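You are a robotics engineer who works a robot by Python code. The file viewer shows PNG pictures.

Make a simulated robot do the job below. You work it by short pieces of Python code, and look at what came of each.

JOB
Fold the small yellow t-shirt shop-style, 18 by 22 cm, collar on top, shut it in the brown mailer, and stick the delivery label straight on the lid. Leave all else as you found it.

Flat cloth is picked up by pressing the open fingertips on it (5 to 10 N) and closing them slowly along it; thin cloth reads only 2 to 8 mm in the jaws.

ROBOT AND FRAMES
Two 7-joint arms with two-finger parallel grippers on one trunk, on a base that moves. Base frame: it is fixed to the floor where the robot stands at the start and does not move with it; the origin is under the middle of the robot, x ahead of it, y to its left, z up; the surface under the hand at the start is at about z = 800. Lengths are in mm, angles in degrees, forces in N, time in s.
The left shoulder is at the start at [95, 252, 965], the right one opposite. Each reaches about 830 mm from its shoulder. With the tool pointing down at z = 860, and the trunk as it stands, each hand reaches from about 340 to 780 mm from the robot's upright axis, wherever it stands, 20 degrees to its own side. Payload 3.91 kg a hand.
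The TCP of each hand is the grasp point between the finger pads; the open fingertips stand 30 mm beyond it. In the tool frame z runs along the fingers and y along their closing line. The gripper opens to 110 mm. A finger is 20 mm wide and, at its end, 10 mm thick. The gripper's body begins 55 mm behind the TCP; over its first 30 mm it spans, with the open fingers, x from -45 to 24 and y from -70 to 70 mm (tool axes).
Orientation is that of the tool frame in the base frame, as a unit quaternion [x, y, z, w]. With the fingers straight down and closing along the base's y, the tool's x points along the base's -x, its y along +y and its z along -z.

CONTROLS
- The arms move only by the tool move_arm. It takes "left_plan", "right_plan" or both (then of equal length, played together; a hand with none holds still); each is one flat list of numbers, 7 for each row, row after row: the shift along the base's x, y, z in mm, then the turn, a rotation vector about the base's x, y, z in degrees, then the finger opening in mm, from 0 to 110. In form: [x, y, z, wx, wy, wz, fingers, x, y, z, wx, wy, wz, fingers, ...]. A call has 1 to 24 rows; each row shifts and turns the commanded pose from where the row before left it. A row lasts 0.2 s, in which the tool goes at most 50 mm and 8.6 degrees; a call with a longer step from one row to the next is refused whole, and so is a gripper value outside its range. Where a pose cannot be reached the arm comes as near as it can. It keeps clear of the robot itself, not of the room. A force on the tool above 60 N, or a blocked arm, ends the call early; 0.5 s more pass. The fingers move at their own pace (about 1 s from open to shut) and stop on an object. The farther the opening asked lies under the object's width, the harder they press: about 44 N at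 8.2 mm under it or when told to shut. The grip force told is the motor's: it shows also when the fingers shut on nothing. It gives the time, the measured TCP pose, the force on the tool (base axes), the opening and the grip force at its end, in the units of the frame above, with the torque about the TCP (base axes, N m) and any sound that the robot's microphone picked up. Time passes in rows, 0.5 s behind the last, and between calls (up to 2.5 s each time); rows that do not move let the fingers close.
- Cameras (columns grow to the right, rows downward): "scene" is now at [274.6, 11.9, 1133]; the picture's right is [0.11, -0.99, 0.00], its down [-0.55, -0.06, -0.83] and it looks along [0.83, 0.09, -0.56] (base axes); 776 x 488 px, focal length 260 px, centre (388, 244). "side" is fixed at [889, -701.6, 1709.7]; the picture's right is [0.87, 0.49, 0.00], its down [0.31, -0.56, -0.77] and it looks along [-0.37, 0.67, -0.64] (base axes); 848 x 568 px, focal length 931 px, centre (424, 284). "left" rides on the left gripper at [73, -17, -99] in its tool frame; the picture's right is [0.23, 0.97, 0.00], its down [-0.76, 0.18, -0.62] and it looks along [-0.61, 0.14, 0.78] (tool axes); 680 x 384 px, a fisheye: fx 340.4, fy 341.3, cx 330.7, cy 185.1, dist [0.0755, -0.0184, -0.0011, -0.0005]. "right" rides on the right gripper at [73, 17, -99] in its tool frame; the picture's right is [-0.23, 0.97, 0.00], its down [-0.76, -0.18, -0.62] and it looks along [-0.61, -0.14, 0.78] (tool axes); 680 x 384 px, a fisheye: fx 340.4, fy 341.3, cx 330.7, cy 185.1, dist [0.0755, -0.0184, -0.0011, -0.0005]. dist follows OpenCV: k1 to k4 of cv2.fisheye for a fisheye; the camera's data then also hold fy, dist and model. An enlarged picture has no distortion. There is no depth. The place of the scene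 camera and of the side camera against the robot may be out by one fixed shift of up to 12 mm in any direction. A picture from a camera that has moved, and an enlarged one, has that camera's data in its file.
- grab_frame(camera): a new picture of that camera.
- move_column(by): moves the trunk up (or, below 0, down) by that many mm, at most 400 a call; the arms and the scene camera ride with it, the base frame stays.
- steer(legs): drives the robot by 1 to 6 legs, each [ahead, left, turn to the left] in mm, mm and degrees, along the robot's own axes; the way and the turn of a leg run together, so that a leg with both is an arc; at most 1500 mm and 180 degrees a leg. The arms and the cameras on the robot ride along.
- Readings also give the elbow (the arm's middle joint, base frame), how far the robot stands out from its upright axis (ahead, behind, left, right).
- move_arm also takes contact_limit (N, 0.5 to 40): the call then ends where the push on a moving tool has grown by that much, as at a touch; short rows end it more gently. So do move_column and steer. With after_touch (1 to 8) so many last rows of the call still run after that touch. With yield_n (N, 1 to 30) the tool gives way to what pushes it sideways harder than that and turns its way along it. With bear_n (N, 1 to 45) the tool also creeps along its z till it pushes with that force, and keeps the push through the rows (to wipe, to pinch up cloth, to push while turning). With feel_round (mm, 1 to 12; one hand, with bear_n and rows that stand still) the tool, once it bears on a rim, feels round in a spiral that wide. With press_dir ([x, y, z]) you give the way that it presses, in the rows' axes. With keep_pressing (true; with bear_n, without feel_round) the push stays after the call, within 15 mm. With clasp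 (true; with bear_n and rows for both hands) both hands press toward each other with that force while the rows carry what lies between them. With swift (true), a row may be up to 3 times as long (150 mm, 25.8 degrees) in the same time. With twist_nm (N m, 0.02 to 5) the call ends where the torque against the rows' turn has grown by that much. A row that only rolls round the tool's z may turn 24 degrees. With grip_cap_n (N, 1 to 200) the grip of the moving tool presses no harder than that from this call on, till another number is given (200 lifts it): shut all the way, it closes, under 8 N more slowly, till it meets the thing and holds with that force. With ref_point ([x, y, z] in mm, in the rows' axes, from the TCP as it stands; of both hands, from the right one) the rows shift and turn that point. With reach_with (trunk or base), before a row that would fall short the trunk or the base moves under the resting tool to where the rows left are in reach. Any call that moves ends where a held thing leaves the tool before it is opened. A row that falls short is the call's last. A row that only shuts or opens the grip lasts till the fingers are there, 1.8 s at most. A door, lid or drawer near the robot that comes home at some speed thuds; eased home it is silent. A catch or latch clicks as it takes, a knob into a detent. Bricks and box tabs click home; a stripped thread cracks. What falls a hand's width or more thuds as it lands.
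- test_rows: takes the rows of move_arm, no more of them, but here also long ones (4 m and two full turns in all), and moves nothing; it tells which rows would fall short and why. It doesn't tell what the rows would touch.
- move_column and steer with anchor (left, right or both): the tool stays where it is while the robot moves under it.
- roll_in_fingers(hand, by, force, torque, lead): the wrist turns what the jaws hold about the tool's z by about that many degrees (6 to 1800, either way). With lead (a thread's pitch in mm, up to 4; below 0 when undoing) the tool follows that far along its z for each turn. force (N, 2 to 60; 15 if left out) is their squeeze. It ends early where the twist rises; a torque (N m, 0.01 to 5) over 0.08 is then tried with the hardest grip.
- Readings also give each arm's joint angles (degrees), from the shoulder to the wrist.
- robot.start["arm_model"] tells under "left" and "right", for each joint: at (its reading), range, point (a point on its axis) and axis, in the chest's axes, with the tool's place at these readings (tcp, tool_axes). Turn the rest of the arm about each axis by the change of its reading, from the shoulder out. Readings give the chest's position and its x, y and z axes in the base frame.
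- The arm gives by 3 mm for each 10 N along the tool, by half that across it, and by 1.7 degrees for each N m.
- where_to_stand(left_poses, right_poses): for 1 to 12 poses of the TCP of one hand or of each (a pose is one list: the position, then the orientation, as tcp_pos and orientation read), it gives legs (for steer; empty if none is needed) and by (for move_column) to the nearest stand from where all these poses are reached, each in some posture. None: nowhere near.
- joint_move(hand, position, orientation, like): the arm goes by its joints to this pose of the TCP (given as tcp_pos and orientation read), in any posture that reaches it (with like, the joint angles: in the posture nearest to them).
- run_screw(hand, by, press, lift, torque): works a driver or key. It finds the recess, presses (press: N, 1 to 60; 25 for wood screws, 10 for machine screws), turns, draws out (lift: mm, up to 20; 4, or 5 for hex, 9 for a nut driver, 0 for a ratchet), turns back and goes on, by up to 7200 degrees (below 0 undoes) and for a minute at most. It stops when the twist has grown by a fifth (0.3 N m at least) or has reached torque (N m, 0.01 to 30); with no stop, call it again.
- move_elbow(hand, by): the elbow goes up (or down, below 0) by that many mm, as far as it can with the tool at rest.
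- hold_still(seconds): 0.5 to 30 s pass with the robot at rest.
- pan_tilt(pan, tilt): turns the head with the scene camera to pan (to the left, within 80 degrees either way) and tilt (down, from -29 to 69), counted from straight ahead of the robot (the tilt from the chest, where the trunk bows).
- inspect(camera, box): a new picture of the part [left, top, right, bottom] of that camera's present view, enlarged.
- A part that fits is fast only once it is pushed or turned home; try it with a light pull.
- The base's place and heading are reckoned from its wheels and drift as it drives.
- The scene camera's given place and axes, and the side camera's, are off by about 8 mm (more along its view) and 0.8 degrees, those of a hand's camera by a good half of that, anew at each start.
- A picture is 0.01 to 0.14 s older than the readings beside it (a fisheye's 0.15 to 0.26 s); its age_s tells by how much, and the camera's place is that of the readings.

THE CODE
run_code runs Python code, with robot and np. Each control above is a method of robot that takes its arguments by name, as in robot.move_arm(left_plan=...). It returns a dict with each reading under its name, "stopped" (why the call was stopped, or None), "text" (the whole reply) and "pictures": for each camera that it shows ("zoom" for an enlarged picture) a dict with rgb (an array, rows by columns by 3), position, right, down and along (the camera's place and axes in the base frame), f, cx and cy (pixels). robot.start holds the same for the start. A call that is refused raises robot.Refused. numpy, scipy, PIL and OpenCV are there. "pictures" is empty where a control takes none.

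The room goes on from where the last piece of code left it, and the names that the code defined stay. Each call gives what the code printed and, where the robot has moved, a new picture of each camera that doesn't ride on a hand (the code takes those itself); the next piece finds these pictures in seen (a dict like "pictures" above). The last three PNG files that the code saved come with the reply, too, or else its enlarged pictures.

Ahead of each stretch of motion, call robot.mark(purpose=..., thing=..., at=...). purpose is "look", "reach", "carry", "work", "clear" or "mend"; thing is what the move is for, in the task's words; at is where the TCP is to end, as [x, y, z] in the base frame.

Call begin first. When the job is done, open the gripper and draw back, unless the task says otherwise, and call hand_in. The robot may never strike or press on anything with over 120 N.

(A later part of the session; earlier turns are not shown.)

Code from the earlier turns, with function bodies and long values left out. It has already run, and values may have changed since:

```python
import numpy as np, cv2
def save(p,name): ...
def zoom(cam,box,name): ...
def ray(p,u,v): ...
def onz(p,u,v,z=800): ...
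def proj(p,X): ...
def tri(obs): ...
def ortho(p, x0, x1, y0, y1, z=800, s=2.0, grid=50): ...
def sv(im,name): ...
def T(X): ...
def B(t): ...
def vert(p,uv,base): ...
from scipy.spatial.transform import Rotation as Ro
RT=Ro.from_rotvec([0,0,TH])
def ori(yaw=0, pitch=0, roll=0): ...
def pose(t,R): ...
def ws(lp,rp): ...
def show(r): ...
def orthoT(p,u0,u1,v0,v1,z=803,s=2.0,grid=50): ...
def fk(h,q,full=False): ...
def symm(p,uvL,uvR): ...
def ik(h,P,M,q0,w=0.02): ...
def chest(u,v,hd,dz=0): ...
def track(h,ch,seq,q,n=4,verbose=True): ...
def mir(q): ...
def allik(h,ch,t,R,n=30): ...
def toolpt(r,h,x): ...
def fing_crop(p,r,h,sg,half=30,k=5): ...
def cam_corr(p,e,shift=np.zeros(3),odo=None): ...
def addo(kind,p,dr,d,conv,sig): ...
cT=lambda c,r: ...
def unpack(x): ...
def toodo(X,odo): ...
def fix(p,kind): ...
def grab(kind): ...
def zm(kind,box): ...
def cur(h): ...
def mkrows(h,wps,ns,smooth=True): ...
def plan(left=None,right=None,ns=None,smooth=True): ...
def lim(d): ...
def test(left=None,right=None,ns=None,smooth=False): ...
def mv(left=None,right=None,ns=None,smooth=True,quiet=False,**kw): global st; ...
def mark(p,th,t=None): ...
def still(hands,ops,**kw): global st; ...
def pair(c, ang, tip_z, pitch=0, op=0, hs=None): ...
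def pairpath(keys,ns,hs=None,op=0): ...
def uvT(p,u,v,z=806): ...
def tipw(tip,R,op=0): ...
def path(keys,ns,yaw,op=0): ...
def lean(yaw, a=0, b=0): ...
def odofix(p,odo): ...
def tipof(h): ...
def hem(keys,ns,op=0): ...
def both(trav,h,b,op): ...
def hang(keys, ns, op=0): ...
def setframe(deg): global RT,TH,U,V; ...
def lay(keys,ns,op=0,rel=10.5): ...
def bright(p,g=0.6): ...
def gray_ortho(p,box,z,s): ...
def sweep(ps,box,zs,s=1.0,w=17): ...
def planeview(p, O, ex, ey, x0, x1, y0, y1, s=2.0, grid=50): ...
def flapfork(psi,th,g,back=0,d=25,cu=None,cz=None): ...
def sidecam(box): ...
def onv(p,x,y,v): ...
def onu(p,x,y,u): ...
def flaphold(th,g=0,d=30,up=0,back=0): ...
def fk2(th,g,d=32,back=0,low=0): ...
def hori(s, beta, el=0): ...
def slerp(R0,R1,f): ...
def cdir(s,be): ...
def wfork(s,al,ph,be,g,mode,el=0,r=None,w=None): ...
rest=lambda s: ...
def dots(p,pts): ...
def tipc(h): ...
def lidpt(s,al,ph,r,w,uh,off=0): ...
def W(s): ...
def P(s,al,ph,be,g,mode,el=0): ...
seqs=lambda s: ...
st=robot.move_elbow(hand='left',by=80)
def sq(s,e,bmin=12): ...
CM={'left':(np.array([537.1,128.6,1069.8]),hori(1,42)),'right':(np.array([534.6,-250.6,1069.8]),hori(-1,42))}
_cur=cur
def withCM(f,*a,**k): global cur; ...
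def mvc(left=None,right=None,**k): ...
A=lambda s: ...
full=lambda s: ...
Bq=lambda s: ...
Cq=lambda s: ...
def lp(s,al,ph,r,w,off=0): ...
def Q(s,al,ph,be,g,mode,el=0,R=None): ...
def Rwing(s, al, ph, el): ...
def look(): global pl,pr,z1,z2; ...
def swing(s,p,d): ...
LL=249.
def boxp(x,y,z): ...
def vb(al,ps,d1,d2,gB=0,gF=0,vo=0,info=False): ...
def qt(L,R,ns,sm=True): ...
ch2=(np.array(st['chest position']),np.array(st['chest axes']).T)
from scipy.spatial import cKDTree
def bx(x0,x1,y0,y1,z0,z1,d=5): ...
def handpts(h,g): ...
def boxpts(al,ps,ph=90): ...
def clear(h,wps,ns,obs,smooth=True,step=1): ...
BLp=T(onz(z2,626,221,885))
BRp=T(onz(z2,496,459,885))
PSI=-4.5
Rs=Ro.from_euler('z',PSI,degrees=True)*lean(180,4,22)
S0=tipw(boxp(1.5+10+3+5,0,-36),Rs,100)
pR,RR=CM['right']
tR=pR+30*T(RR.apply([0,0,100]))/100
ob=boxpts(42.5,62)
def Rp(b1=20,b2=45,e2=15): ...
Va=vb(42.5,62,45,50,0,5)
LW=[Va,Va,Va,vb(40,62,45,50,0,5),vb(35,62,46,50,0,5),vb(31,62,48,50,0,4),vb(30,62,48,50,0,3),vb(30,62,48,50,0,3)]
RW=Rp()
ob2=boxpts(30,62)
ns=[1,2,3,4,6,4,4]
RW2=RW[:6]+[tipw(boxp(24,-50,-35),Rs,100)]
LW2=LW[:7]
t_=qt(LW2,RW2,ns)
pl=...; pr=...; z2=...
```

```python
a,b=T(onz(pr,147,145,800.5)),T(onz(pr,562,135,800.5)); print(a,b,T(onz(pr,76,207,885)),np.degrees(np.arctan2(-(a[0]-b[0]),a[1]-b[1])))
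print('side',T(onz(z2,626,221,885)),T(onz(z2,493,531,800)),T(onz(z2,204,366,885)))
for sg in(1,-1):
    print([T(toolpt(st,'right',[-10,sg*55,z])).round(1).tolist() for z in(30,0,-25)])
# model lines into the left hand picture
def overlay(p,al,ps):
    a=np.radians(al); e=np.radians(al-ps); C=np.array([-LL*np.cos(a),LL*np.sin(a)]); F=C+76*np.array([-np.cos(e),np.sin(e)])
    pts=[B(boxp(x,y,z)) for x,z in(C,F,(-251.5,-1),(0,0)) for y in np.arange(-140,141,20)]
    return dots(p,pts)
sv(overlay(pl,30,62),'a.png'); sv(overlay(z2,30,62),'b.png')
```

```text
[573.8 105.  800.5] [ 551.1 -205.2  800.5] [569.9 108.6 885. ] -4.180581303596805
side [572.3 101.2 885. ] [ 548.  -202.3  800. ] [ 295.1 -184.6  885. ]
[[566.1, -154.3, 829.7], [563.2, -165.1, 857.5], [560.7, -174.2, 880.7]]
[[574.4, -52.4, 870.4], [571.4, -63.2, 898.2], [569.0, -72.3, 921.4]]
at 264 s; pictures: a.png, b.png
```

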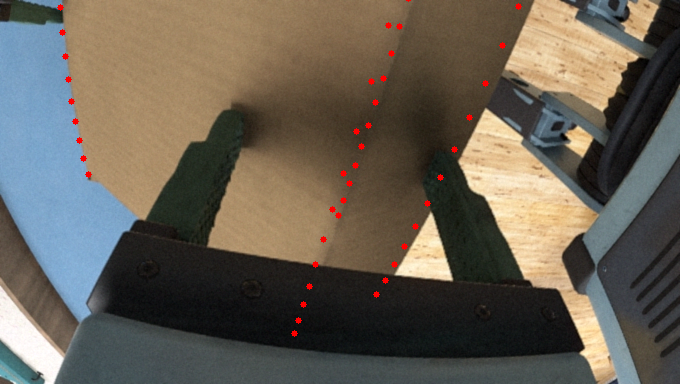

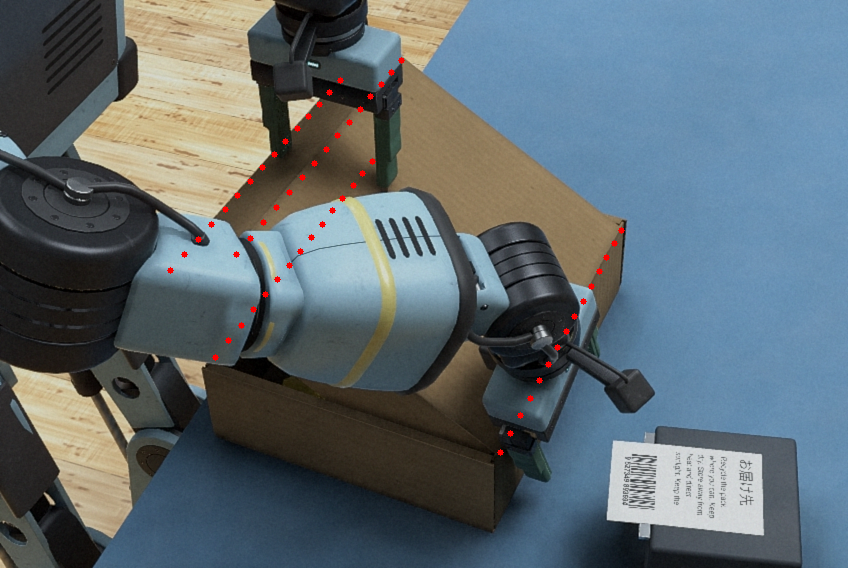

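```python
Rs2=Ro.from_euler('z',-4.2+1.7,degrees=True)*lean(180,4,22)
def gaps(p,R):
    M=(RT.inv()*R).as_matrix(); out=[]
    for sg in(1,-1):
        a=p+M@[-10,sg*55,30]; d=M[:,2]; q=a+d*(886-a[2])/d[2]; out.append(q[0]-(562.5+0.073*(q[1]+50)))
    return np.array(out)
p=CM['right'][0]+[0,55,0]; p=p-[gaps(p,Rs2).mean()-1.0,0,0]; print(p,gaps(p,Rs2))
S1=(p,Rs2,100); S05=(p+[4,-18,0],Rs2,100)
HC=np.array([561.0,-52.5,886.])
xs=[(29.5,66,48,52),(28.5,78,50,52),(27,92,54,50),(25,105,58,48),(20,105,58,47)]
F=[vb(*x,info=True) for x in xs]
ns=[3,2,3,3,2]
RW=[S05,S1,S1,S1,S1]; LW=[F[0],F[1],F[2],F[3],F[4]]
LW=[vb(30,63,48,51,0,1),F[1],F[2],F[3],F[4]]; RW=[S1]*5; ns=[4,3,3,3,3]
t_=qt(LW,RW,ns); print(t_)
if 'every row' in t_:
    mark('work','mailer front flap',LW[-1][0])
    mvc(LW,RW,ns=ns)
    pl=grab('left'); z2=sidecam([180,140,560,520]); sv(overlay(z2,20,105),'a.png'); sv(overlay(pl,20,105),'b.png'); pr=grab('right'); save(pr,'c.png')
```

```text
[573.3 -60.2 878.7] [1.2 0.8]
al 29.5 ps 66 g 86 pitch 5 F [-259.   93.] flap tip [-277.8   77.4] rad 288.4
al 28.5 ps 78 g 81 pitch 11 F [-254.   80.] flap tip [-268.2   61. ] rad 275.0
al 27 ps 92 g 74 pitch 17 F [-244.   68.] flap tip [-254.    44.2] rad 257.8
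al 25 ps 105 g 67 pitch 21 F [-235.   58.] flap tip [-238.9   30.4] rad 240.8
al 20 ps 105 g 67 pitch 25 F [-240.   38.] flap tip [-240.6    9.5] rad 240.8
every row is in reach
L tcp(T) [340.  -35.2 968.3] z [0.42, -0.04, -0.91] y [-0.9, 0.07, -0.42] F [-1.5  0.2  2.5] open 67.0 grip 2.6 q [87.3, 17.8, -103.2, 127.1, -132.5, 91.5, 19.0] elb [ 350.7  262.7 1184. ]
R tcp(T) [573.2 -60.5 879. ] z [0.08, 0.37, -0.93] y [-0.04, -0.93, -0.37] F [ 1.8 -1.3  0.2] open 100.5 grip 0.2 q [84.1, 6.8, -103.5, 54.0, 100.3, -50.5, -134.9] elb [ 344.2 -325.5 1164.8]
t 267.4 base(T) [ 15.9 -58.7] hd 0.7 chest [   7.4  -57.2 1257.8] [0.969, 0.197, -0.1491] trunk [-508.0, 6.0] out [640.0, 280.0, 400.0, 340.0] stopped: None
{"left joints allow a turn about the tool's z of": [230.0, -180.0], "right joints allow a turn about the tool's z of": [330.0, -30.0], 'stops so far': 1}
left meas-cmd [ 0.2 -0.1  1.5] [-0.1 -0.  -0.1]
right meas-cmd [-0.1 -0.3  0.3] [-0.2  0.1 -0.1]
at 267 s; pictures: scene, side, a.png, b.png, c.png
```

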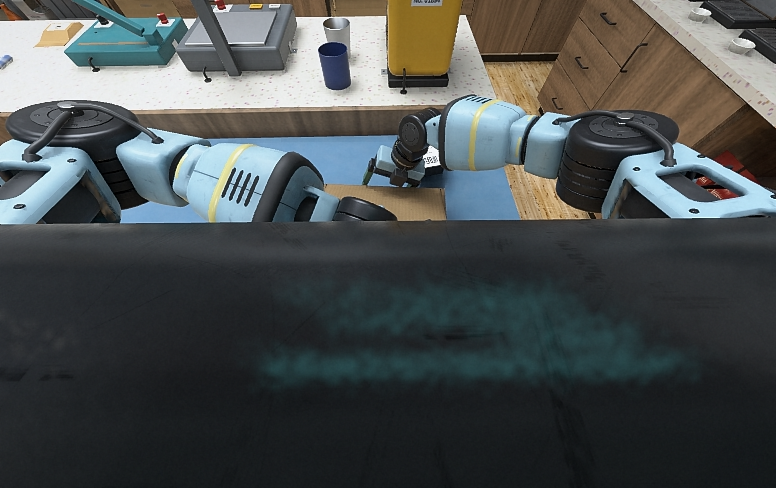

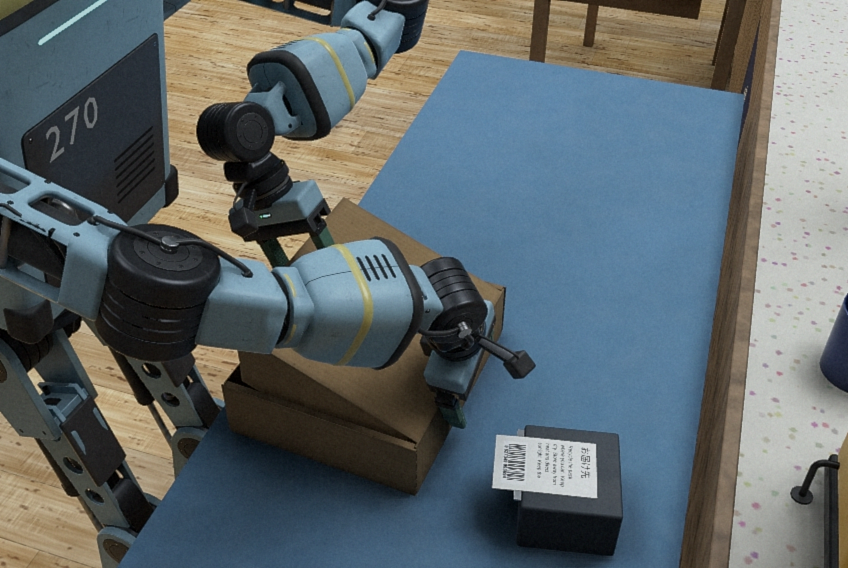

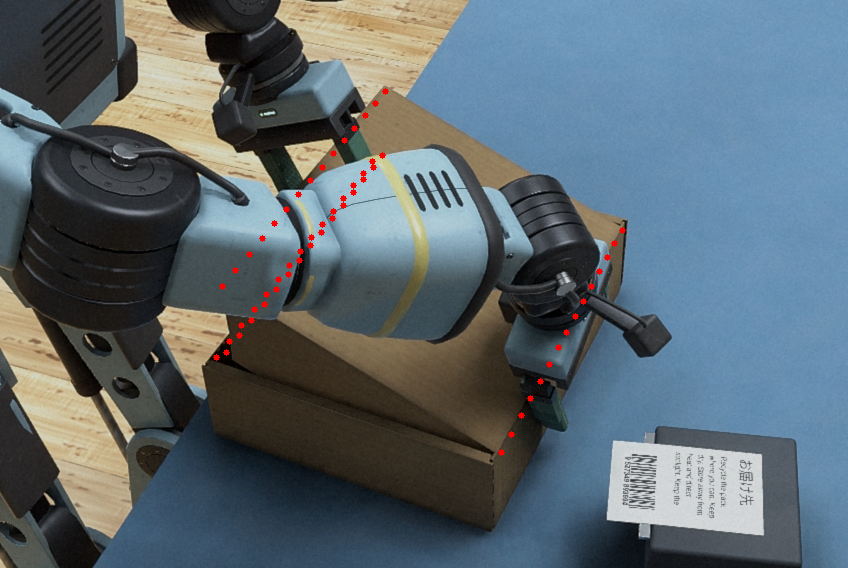

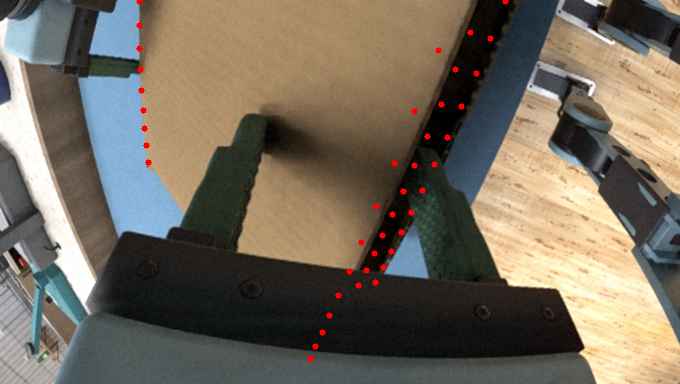

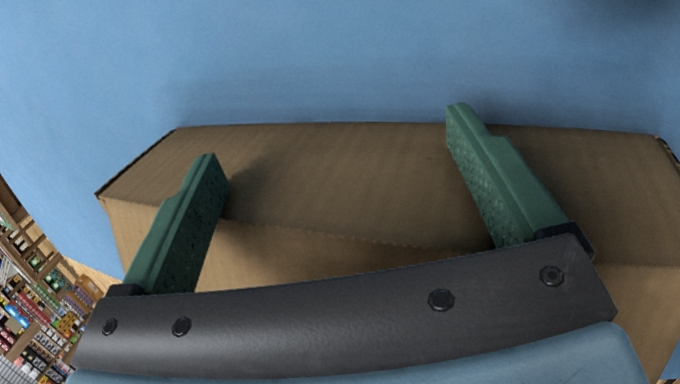

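```python
za=zm('left',[340,0,560,280]); im=overlay(za,20,105).astype(float); sv((255*(im/255)**0.55).astype(np.uint8),'a.png')
zb=sidecam([200,310,340,440]); im=overlay(zb,20,105).astype(float); sv((255*(im/255)**0.65).astype(np.uint8),'b.png')
print(T(pl['position']))
```

```text
[ 315.  -111.9 1071. ]
at 267 s; pictures: a.png, b.png
```

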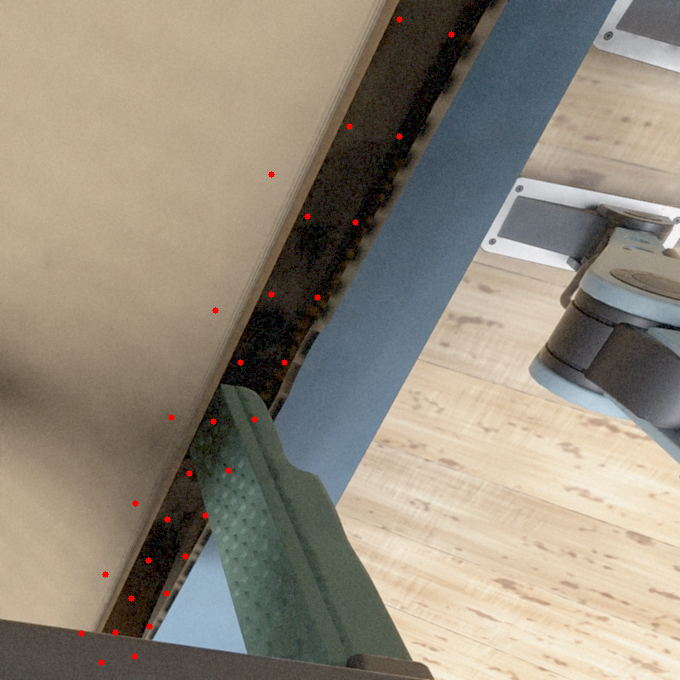

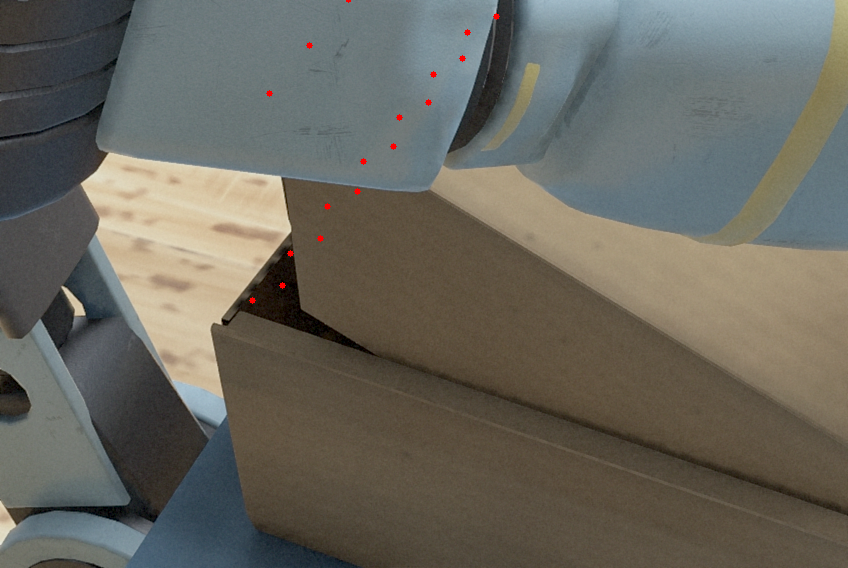

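```python
def bo(al,d1,pit,g,vo=0,dz=0):
    a=np.radians(al); Bp=(LL-d1)*np.array([-np.cos(a),np.sin(a)])+1.5*np.array([np.sin(a),np.cos(a)])
    M=Bp-g/2*np.array([np.cos(np.radians(pit)),np.sin(np.radians(pit))])
    return tipw(boxp(M[0],vo,M[1]+1.0+dz),Ro.from_euler('z',PSI,degrees=True)*lean(90,pit,0),g)
LW=[vb(16,105,58,47,info=True),vb(13,103,58,46,info=True),bo(12,58,24,88),bo(7,58,22,92),bo(3,58,20,92)]; ns=[2,2,2,3,3]
t_=qt(LW+[bo(-1,58,20,92)],None,ns+[1]); print(t_)
if 'every row' in t_:
    mark('work','mailer lid',LW[-1][0])
    mvc(LW,None,ns=ns)
    pl=grab('left'); zb=sidecam([200,200,540,520]); save(zb,'a.png'); save(pl,'b.png')
```

```text
al 16 ps 105 g 67 pitch 29 F [-242.   22.] flap tip [-240.7   -7.4] rad 240.8
al 13 ps 103 g 68 pitch 31 F [-244.   10.] flap tip [-242.6  -20. ] rad 243.4
every row is in reach
L tcp(T) [318.3 -33.3 911.3] z [0.34, -0.03, -0.94] y [-0.94, 0.07, -0.34] F [-0.1 -0.3  1.9] open 92.2 grip 0.8 q [81.7, 17.2, -107.9, 123.7, -135.5, 87.4, 19.9] elb [ 341.8  260.6 1152. ]
R tcp(T) [573.1 -60.6 878.2] z [0.09, 0.37, -0.93] y [-0.04, -0.93, -0.37] F [ 0.1 -0.2  0. ] open 100.3 grip 0.0 q [83.9, 6.8, -103.5, 53.9, 100.3, -50.4, -135.0] elb [ 344.1 -325.6 1164.1]
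t 270.1 base(T) [ 15.9 -58.7] hd 0.7 chest [   7.1  -57.2 1257.9] [0.9691, 0.197, -0.1484] trunk [-508.0, 6.0] out [640.0, 280.0, 400.0, 340.0] stopped: None
{"left joints allow a turn about the tool's z of": [200.0, -190.0], 'stops so far': 1}
left meas-cmd [0.7 0.  0.3] [-0.1 -0.1  0.2]
right meas-cmd [-0.2 -0.3 -0.5] [-0.2  0.  -0.1]
at 270 s; pictures: scene, side, a.png, b.png
```

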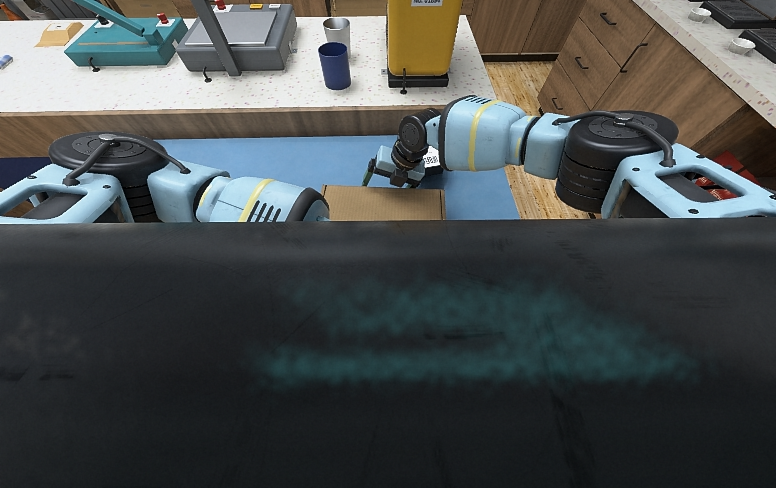

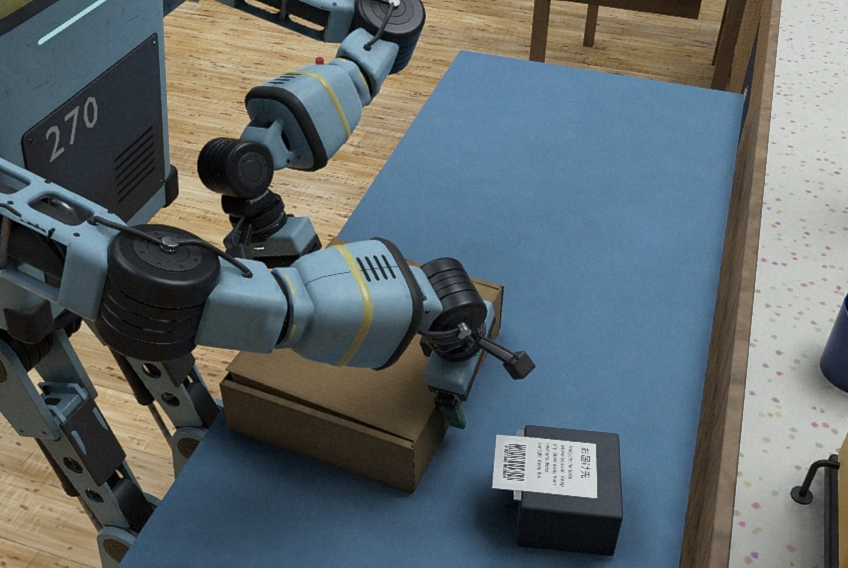

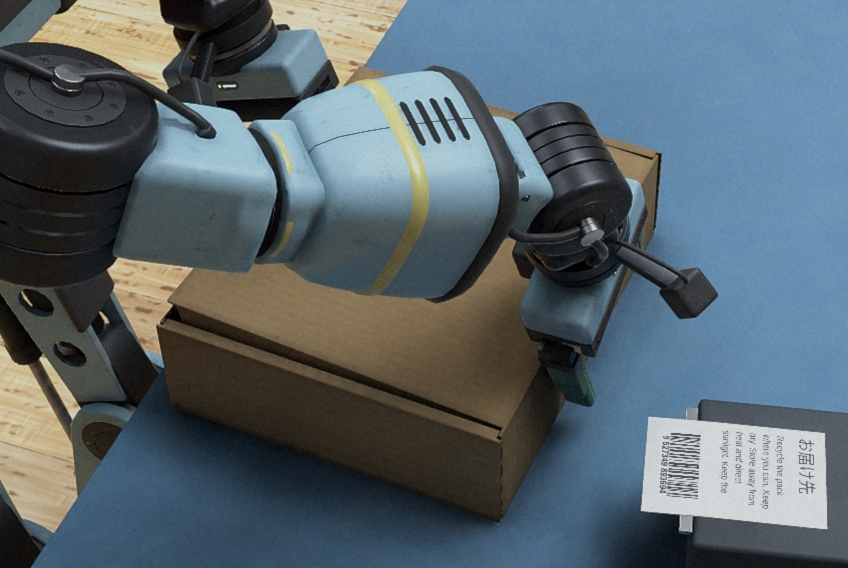

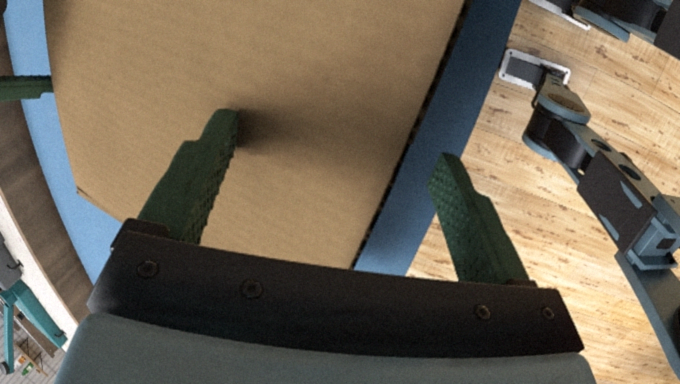

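```python
p,R=CM['left']
mark('work','mailer lid',p+[0,0,-12])
mvc([(p+[0,0,-18],R,92)],None,ns=[6],contact_limit=7)
print(st['text'][-600:])
print(T(toolpt(st,'left',[0,-46,30])))
zb=sidecam([200,200,540,520]); save(zb,'a.png'); pl=grab('left'); save(pl,'b.png'); zc=sidecam([205,340,325,440]); save(zc,'c.png')
```

```text
L tcp(T) [317.6 -33.7 897.5] z [0.35, -0.03, -0.94] y [-0.93, 0.07, -0.35] F [-1.5 -0.1  2.2] open 92.1 grip 0.0 q [80.3, 17.0, -109.2, 122.5, -137.9, 86.4, 20.2] elb [ 338.7  260.1 1142.9]
R tcp(T) [573.  -60.5 878.4] z [0.09, 0.37, -0.93] y [-0.04, -0.93, -0.37] F [ 0.2 -0.2  0. ] open 100.3 grip 0.0 q [84.0, 6.8, -103.5, 53.9, 100.3, -50.4, -135.0] elb [ 344.1 -325.6 1164.1]
t 272.1 base(T) [ 15.9 -58.7] hd 0.7 chest [   7.   -57.1 1257.8] [0.9691, 0.197, -0.1485] trunk [-508.0, 6.0] out [640.0, 280.0, 400.0, 340.0] stopped: stopped in row 6 (left hand): the force on the tool changed by as much as was asked; the commanded pose now lies on the row's line, as far along as the tool got
{"left joints allow a turn about the tool's z of": [200.0, -190.0], 'stops so far': 1, 'stopped in row 6 (left hand)': "the force on the tool changed by as much as was asked; the commanded pose now lies on the row's line, as far along as the tool got"}
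left meas-cmd [ -0.   -0.3 -13.5] [-0.3 -0.5  0.3]
right meas-cmd [-0.3 -0.2 -0.3] [-0.2  0.  -0.1]
0, 6.8, -103.5, 53.9, 100.3, -50.4, -135.0]
right_elbow: [406.0, -244.1, 1164.1]
left joints allow a turn about the tool's z of: [200.0, -190.0]
trunk travel left (down, up): [-508.0, 6.0]
robot x, y, heading: [28.1, -53.9, 11.4]
stands out: [640.0, 280.0, 400.0, 340.0]
chest position: [19.1, -54.3, 1257.8]
chest axes: [[0.9691, 0.197, -0.1485], [-0.1992, 0.98, 0.0], [0.1455, 0.0296, 0.9889]]
head pan, tilt: [0.0, 62.0]
stops so far: 1
stopped in row 6 (left hand): the force on the tool changed by as much as was asked; the commanded pose now lies on the row's line, as far along as the tool got
[371.  -37.7 885.5]
at 272 s; pictures: scene, side, a.png, b.png, c.png
```

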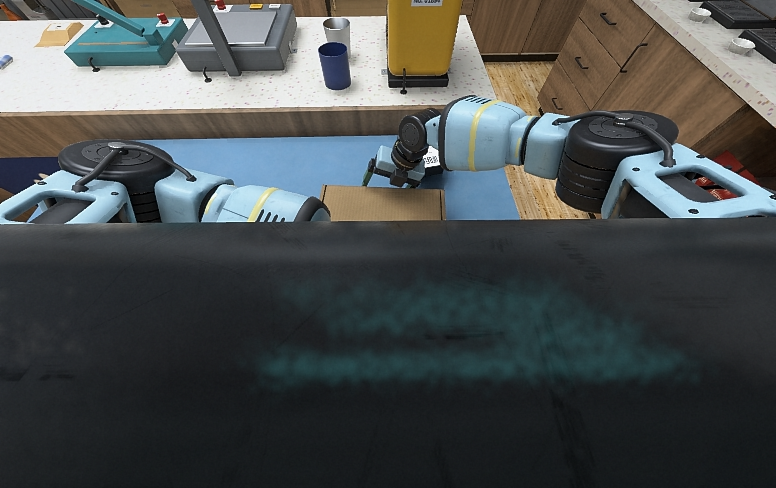

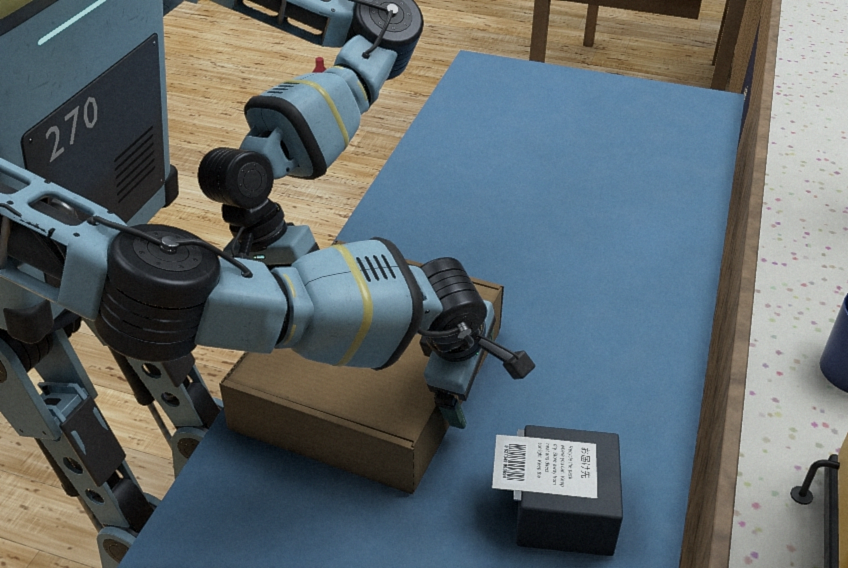

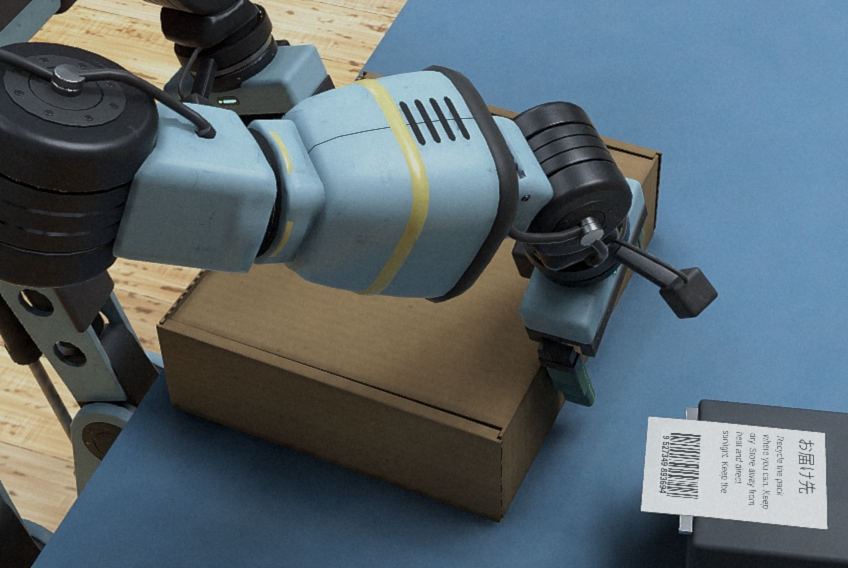

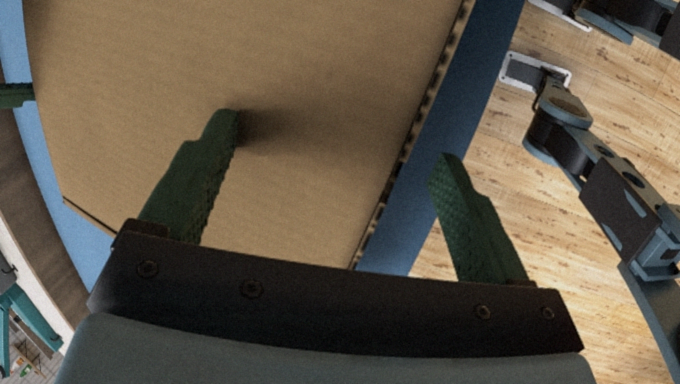

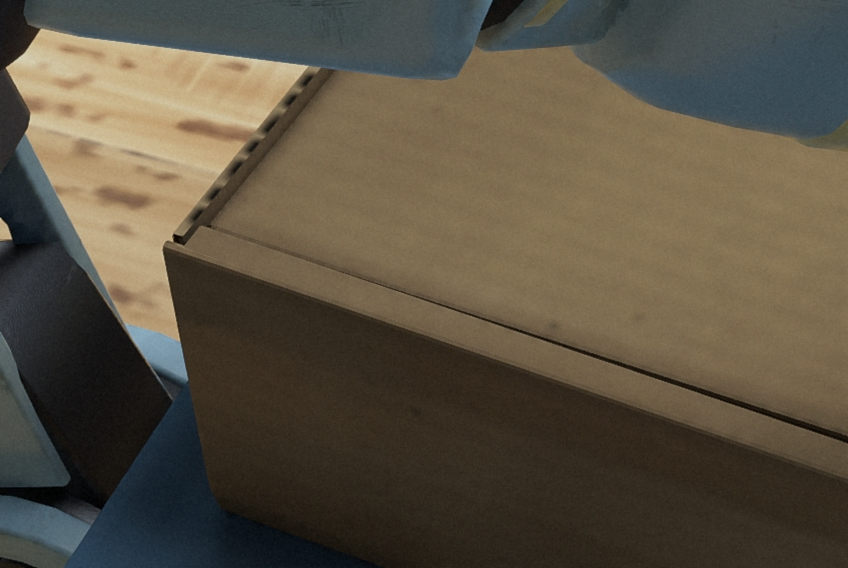

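```python
CM['left']=(_cur('left')[0],CM['left'][1])
zl=sidecam([470,400,640,570]); save(zl,'a.png')
zl2=sidecam([480,420,560,510]); save(zl2,'b.png')
sv(np.asarray(orthoT(zl,600,800,-280,-80,z=877,s=3.5,grid=20)),'c.png')
```

```text
Traceback (most recent call last):
  File "code126", line 2, in <module>
    zl=sidecam([470,400,640,570]); save(zl,'a.png')
  File "code79", line 4, in sidecam
    p=zm('side',box); q=dict(p); R0=Ro.from_euler('z',-10.7,degrees=True)
  File "code17", line 8, in zm
    return fix(robot.inspect(camera=kind,box=[int(b) for b in box])['pictures']['zoom'],kind)
               ~~~~~~~~~~~~~^^^^^^^^^^^^^^^^^^^^^^^^^^^^^^^^^^^^^^^
Refused: 570 is not a number from 0 to 568
at 272 s; pictures: none, as the robot has not moved
```

```python
zl=sidecam([470,410,640,566]); save(zl,'a.png')
zl2=sidecam([480,420,560,510]); save(zl2,'b.png')
sv(np.asarray(orthoT(zl,600,800,-280,-80,z=877,s=3.5,grid=20)),'c.png')
```

```text
at 272 s; pictures: a.png, b.png, c.png
```

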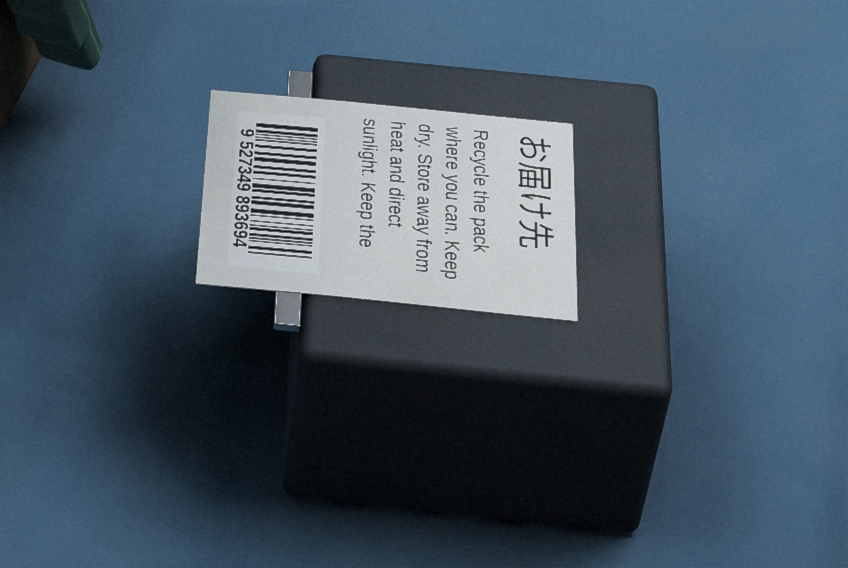

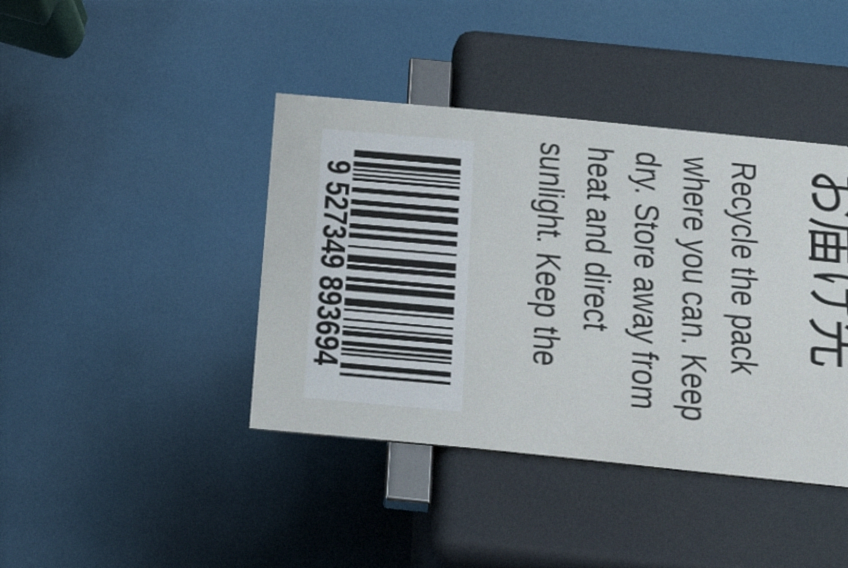

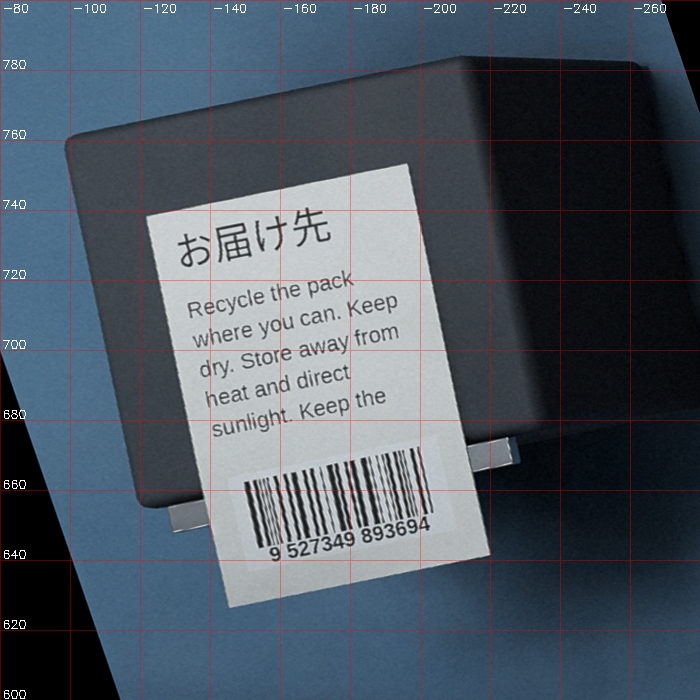

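```python
cs=[T(onz(zl,x,y,877)) for x,y in((211.5,90.5),(196,283.5),(577.5,321),(573,123.5))]; print(cs)
L0=(cs[0]+cs[1])/2; LA=(cs[2]+cs[3])/2-L0; LAZ=np.degrees(np.arctan2(LA[1],LA[0])); LA=LA/np.linalg.norm(LA); LY=np.array([-LA[1],LA[0],0]); print(L0,LAZ)
def side(az,el): return Ro.from_euler('z',az-90,degrees=True)*lean(180,0,90-el)   # fingers level towards azimuth az, closing upright, camera on the far side
AZ=LAZ+50; Rg=side(AZ,2); dg=T(Rg.apply([0,0,100]))/100; print(dg,T(Rg.apply([100,0,0])),T(Rg.apply([0,100,0])))
TG=L0+12.5*LA+6*LY
HC=np.array([558.0,-52.0,886.]); ob0=boxpts(0,90); ob0['disp']=cKDTree(L0+np.array([[a*LA[0]+b*LY[0],a*LA[1]+b*LY[1],z-877] for a,b,z in np.vstack([bx(33,141,-58,58,800,876),bx(25,33,-50,50,873,876,3)])]))
ob0['xlab']=cKDTree(L0+np.array([a*LA+b*LY for a in np.arange(0,115,3) for b in np.arange(-38,39,4)]))
pR,RR=CM['right']; tR=pR+30*T(RR.apply([0,0,100]))/100
PRE=tipw(TG-55*dg+[0,0,65],Rg,30)
pL,RL=CM['left']; RLw=Ro.from_euler('z',PSI,degrees=True)*lean(90,8,0)
LW=[(pL+[-2,0,45],RL,92),tipw([400,10,985],slerp(RL,RLw,0.5),60),tipw([470,70,1020],RLw,24)]
for nm,(a2,e2) in {'a':(35,30),'b':(20,30),'c':(50,35),'d':(10,45),'e':(62,35)}.items():
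    RW=[tipw(tR+[8,-40,75],slerp(RR,side(a2,e2),0.25),80),tipw([600,-190,955],side(a2,e2),50),PRE]
    ns=[4,9,8]; print(nm,withCM(lambda:lim(plan(LW,RW,ns)))['right_plan'],qt(LW,RW,ns))
clear('right',RW,ns,ob0); clear('left',LW,ns,ob0)
```

```text
[array([ 626.8, -145.7,  877. ]), array([ 641.8, -220.1,  877. ]), array([ 753.5, -196.3,  877. ]), array([ 738.5, -121.6,  877. ])]
[ 634.3 -182.9  877. ] 12.105732628688909
[ 0.5  0.9 -0. ] [ 88.4 -46.8  -0. ] [ -1.6  -3.1 -99.9]
a (np.float64(25.9), np.float64(5.2), 21) every row is in reach
b (np.float64(25.9), np.float64(6.3), 21) every row is in reach
c (np.float64(25.9), np.float64(4.4), 21) right hand would fall short: row 21 (row 21: joint 7 at its end (1 is at the shoulder); short by 7.0 mm and 4.0 degrees; another posture of the arm reaches the last pose;
d (np.float64(25.7), np.float64(8.3), 21) every row is in reach
e (np.float64(25.9), np.float64(4.1), 21) right hand would fall short: row 21 (row 21: joint 7 at its end (1 is at the shoulder); short by 7.0 mm and 4.0 degrees; another posture of the arm reaches the last pose;
1:7fwa 2:11fwa 3:14fwa 4:21fwa 5:25fwa 6:29fwa 7:32fwa 8:36fwa 9:40fwa 10:43fwa 11:47fwa 12:50fwa 13:53fwa 14:56fwa 15:59fwa 16:60fxl 17:58fxl 18:55fxl 19:52fxl 20:49fxl 21:45fxl
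1:11fli 2:23fli 3:23fwa 4:27fwa 5:31fwa 6:37fwa 7:44fwa 8:50ffl 9:58ffl 10:67fli 11:75fli 12:83fli 13:89fli 14:96fli 15:102fli 16:108fli 17:113fli 18:119fli 19:123fli 20:127fli 21:131fli
at 272 s; pictures: scene, side
```

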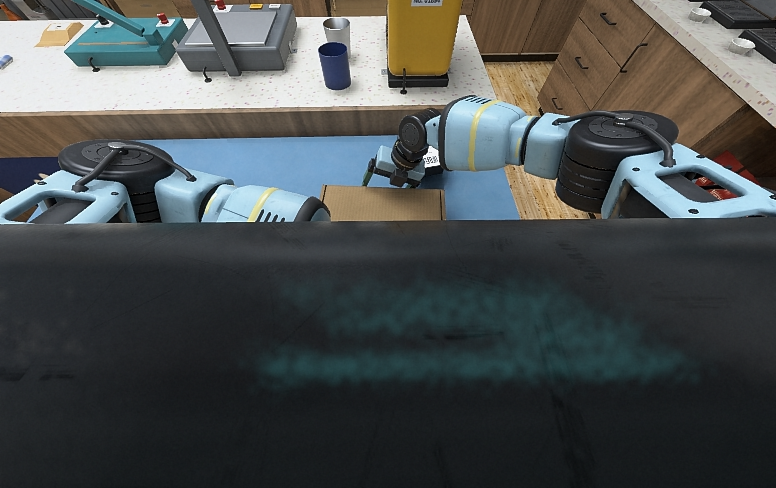

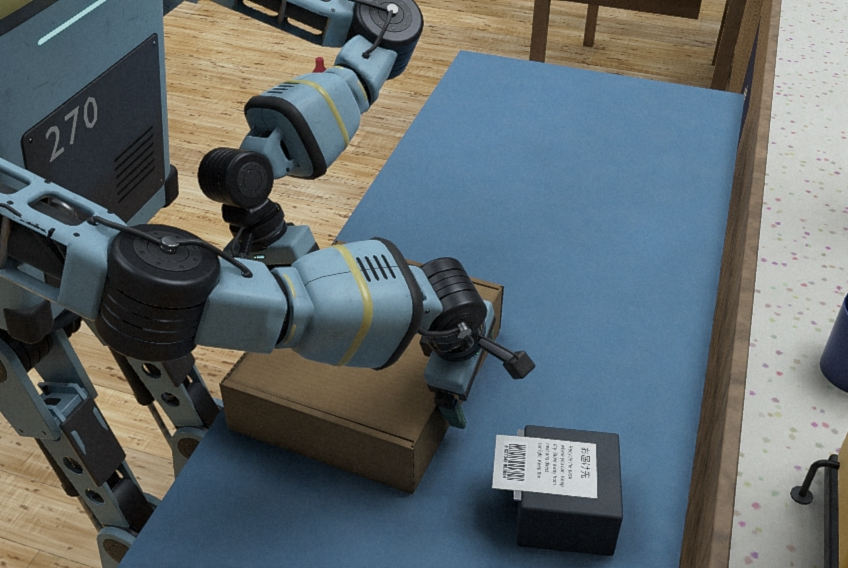

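```python
GR=tipw(TG,Rg,30); PRE0=tipw(TG-55*dg,Rg,30)
Rl0=Ro.from_euler('z',LAZ,degrees=True)       # label frame in T
def RB(Rt): return RT*Rt*RT.inv()             # a turn given in T, as a turn in the base frame
def place(tau,hz,op=0,xc=-125,yc=0,psi=None):
    psi=PSI if psi is None else psi
    Rl=Ro.from_euler('z',psi,degrees=True)*Ro.from_euler('y',tau,degrees=True)
    far=boxp(xc+57,yc,1.0+hz); N=far-Rl.apply([114.3,0,0]); D=Rl*Rl0.inv()
    return (N+D.apply(GR[0]-L0),RB(D)*Rg,op)
RWa=[tipw(tR+[8,-40,75],slerp(RR,side(35,30),0.25),80),tipw([600,-190,955],side(35,30),50)]
print(qt(None,RWa+[tipw(TG-60*dg+[0,0,25],Rg,30),PRE0,GR,(GR[0]+[-15,-3,50],Rg,0),place(10,50),place(25,0)],[2,4,4,1,2,2,5,3],False))
for tau in(15,20,25,30):
    w=place(tau,0); M=(RT.inv()*w[1]).as_matrix(); print(tau,w[0].round(),{k:round((w[0]+v@M.T)[:,2].min()-887) for k,v in handpts('right',0).items()})
track('right',ch2,[(w[0].round(),w[1]) for w in [PRE0,GR,place(25,0)]],np.array([60,30,-70,70,30,40,-60]))
```

```text
every row is in reach
15 [373. -54. 919.] {'fing': 14, 'body': -29, 'cam': -4}
20 [376. -55. 929.] {'fing': 23, 'body': -15, 'cam': 6}
25 [380. -55. 939.] {'fing': 31, 'body': -2, 'cam': 15}
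30 [385. -55. 948.] {'fing': 39, 'body': 12, 'cam': 25}
r [ 606. -249.  880.] q [61, 27, -88, 37, 15, 58, -42] err 0.0 0.0 elb [ 269. -437. 1069.]
r [ 631. -201.  878.] q [62, 14, -86, 19, 11, 62, -39] err 0.0 0.0 elb [ 290. -364. 1062.]
r [380. -55. 939.] q [23, 31, -58, 120, 1, -31, -41] err 0.0 0.0 elb [ 111. -460.  970.]
at 272 s; pictures: scene, side
```

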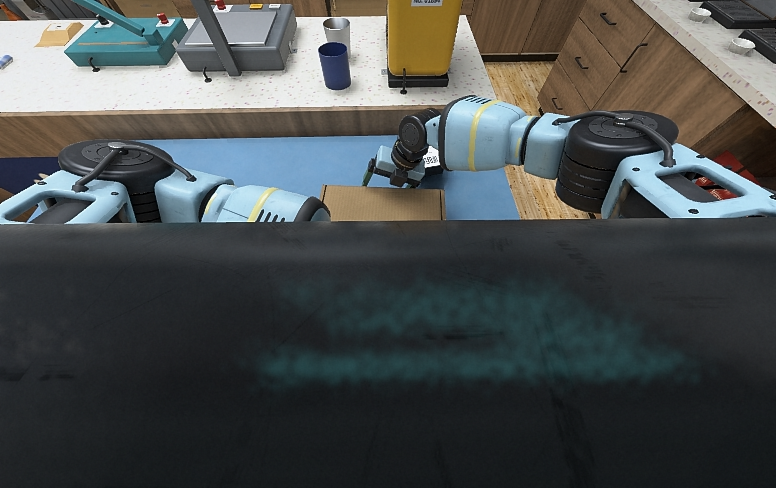

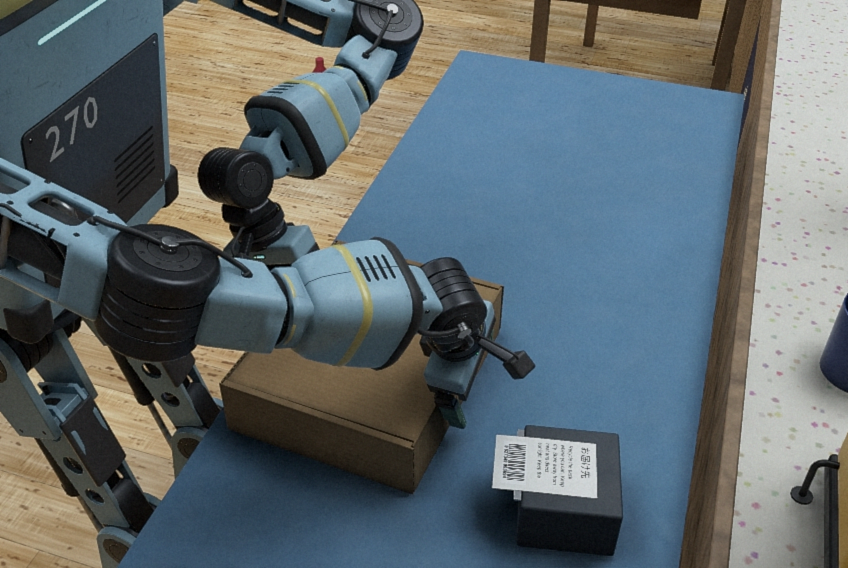

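```python
PRE1=tipw(TG-45*dg,Rg,30)
RW=RWa+[tipw(TG-55*dg+[0,0,30],slerp(side(35,30),Rg,0.85),32),PRE1]
LW=[(pL+[-2,0,45],RL,92),tipw([400,10,965],slerp(RL,RLw,0.5),60),tipw([460,50,985],RLw,30),tipw([470,55,985],RLw,30)]
ns=[4,8,6,3]
print(withCM(lambda:lim(plan(LW,RW,ns)))); clear('right',RW,ns,ob0)
t_=qt(LW+[LW[-1]],RW+[GR],ns+[2]); print(t_)
if 'every row' in t_:
    mark('reach','delivery label',GR[0])
    mvc(LW,RW,ns=ns)
    pr=grab('right'); save(pr,'a.png'); zl=sidecam([400,380,640,566]); sv(dots(zl,tipc('right')),'b.png'); zb=sidecam([200,200,540,520]); save(zb,'c.png')
```

```text
{'left_plan': (np.float64(15.9), np.float64(1.0), 21), 'right_plan': (np.float64(25.9), np.float64(5.8), 21)}
1:5fwa 2:8fwa 3:11fwa 4:17fwa 5:21fwa 6:25fwa 7:29fwa 8:33fwa 9:37fwa 10:41fwa 11:46fwa 12:48fwa 13:48fwa 14:47fwa 15:47fxl 16:37fxl 17:27fxl 18:20fxl 19:16fxl 20:12fxl 21:16fxl
every row is in reach
L tcp(T) [ 466.7   56.2 1014.7] z [0.14, -0.01, -0.99] y [-0.99, 0.07, -0.14] F [ 0.1 -0.4  0. ] open 30.0 grip 0.1 q [93.4, 32.9, -92.6, 105.8, -103.1, 82.9, -19.6] elb [ 328.1  345.7 1227. ]
R tcp(T) [ 609.6 -241.   879.5] z [0.47, 0.88, -0.03] y [-0.02, -0.03, -1.0] F [-0.2 -0.1 -0.6] open 31.3 grip 0.0 q [64.9, 25.4, -99.4, 36.0, 26.4, 58.3, -45.0] elb [ 279.  -429.9 1076.8]
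t 276.8 base(T) [ 15.9 -58.6] hd 0.7 chest [   7.2  -57.2 1257.9] [0.9691, 0.197, -0.1482] trunk [-508.0, 6.0] out [630.0, 280.0, 470.0, 440.0] stopped: None
{"left joints allow a turn about the tool's z of": [150.0, -200.0], "right joints allow a turn about the tool's z of": [220.0, -140.0], 'stops so far': 1}
left meas-cmd [ 0.8  0.9 -0. ] [-0.3 -0.1  0.1]
right meas-cmd [-0.7 -0.4 -0.1] [ 0.1  0.3 -0. ]
at 277 s; pictures: scene, side, a.png, b.png, c.png
```

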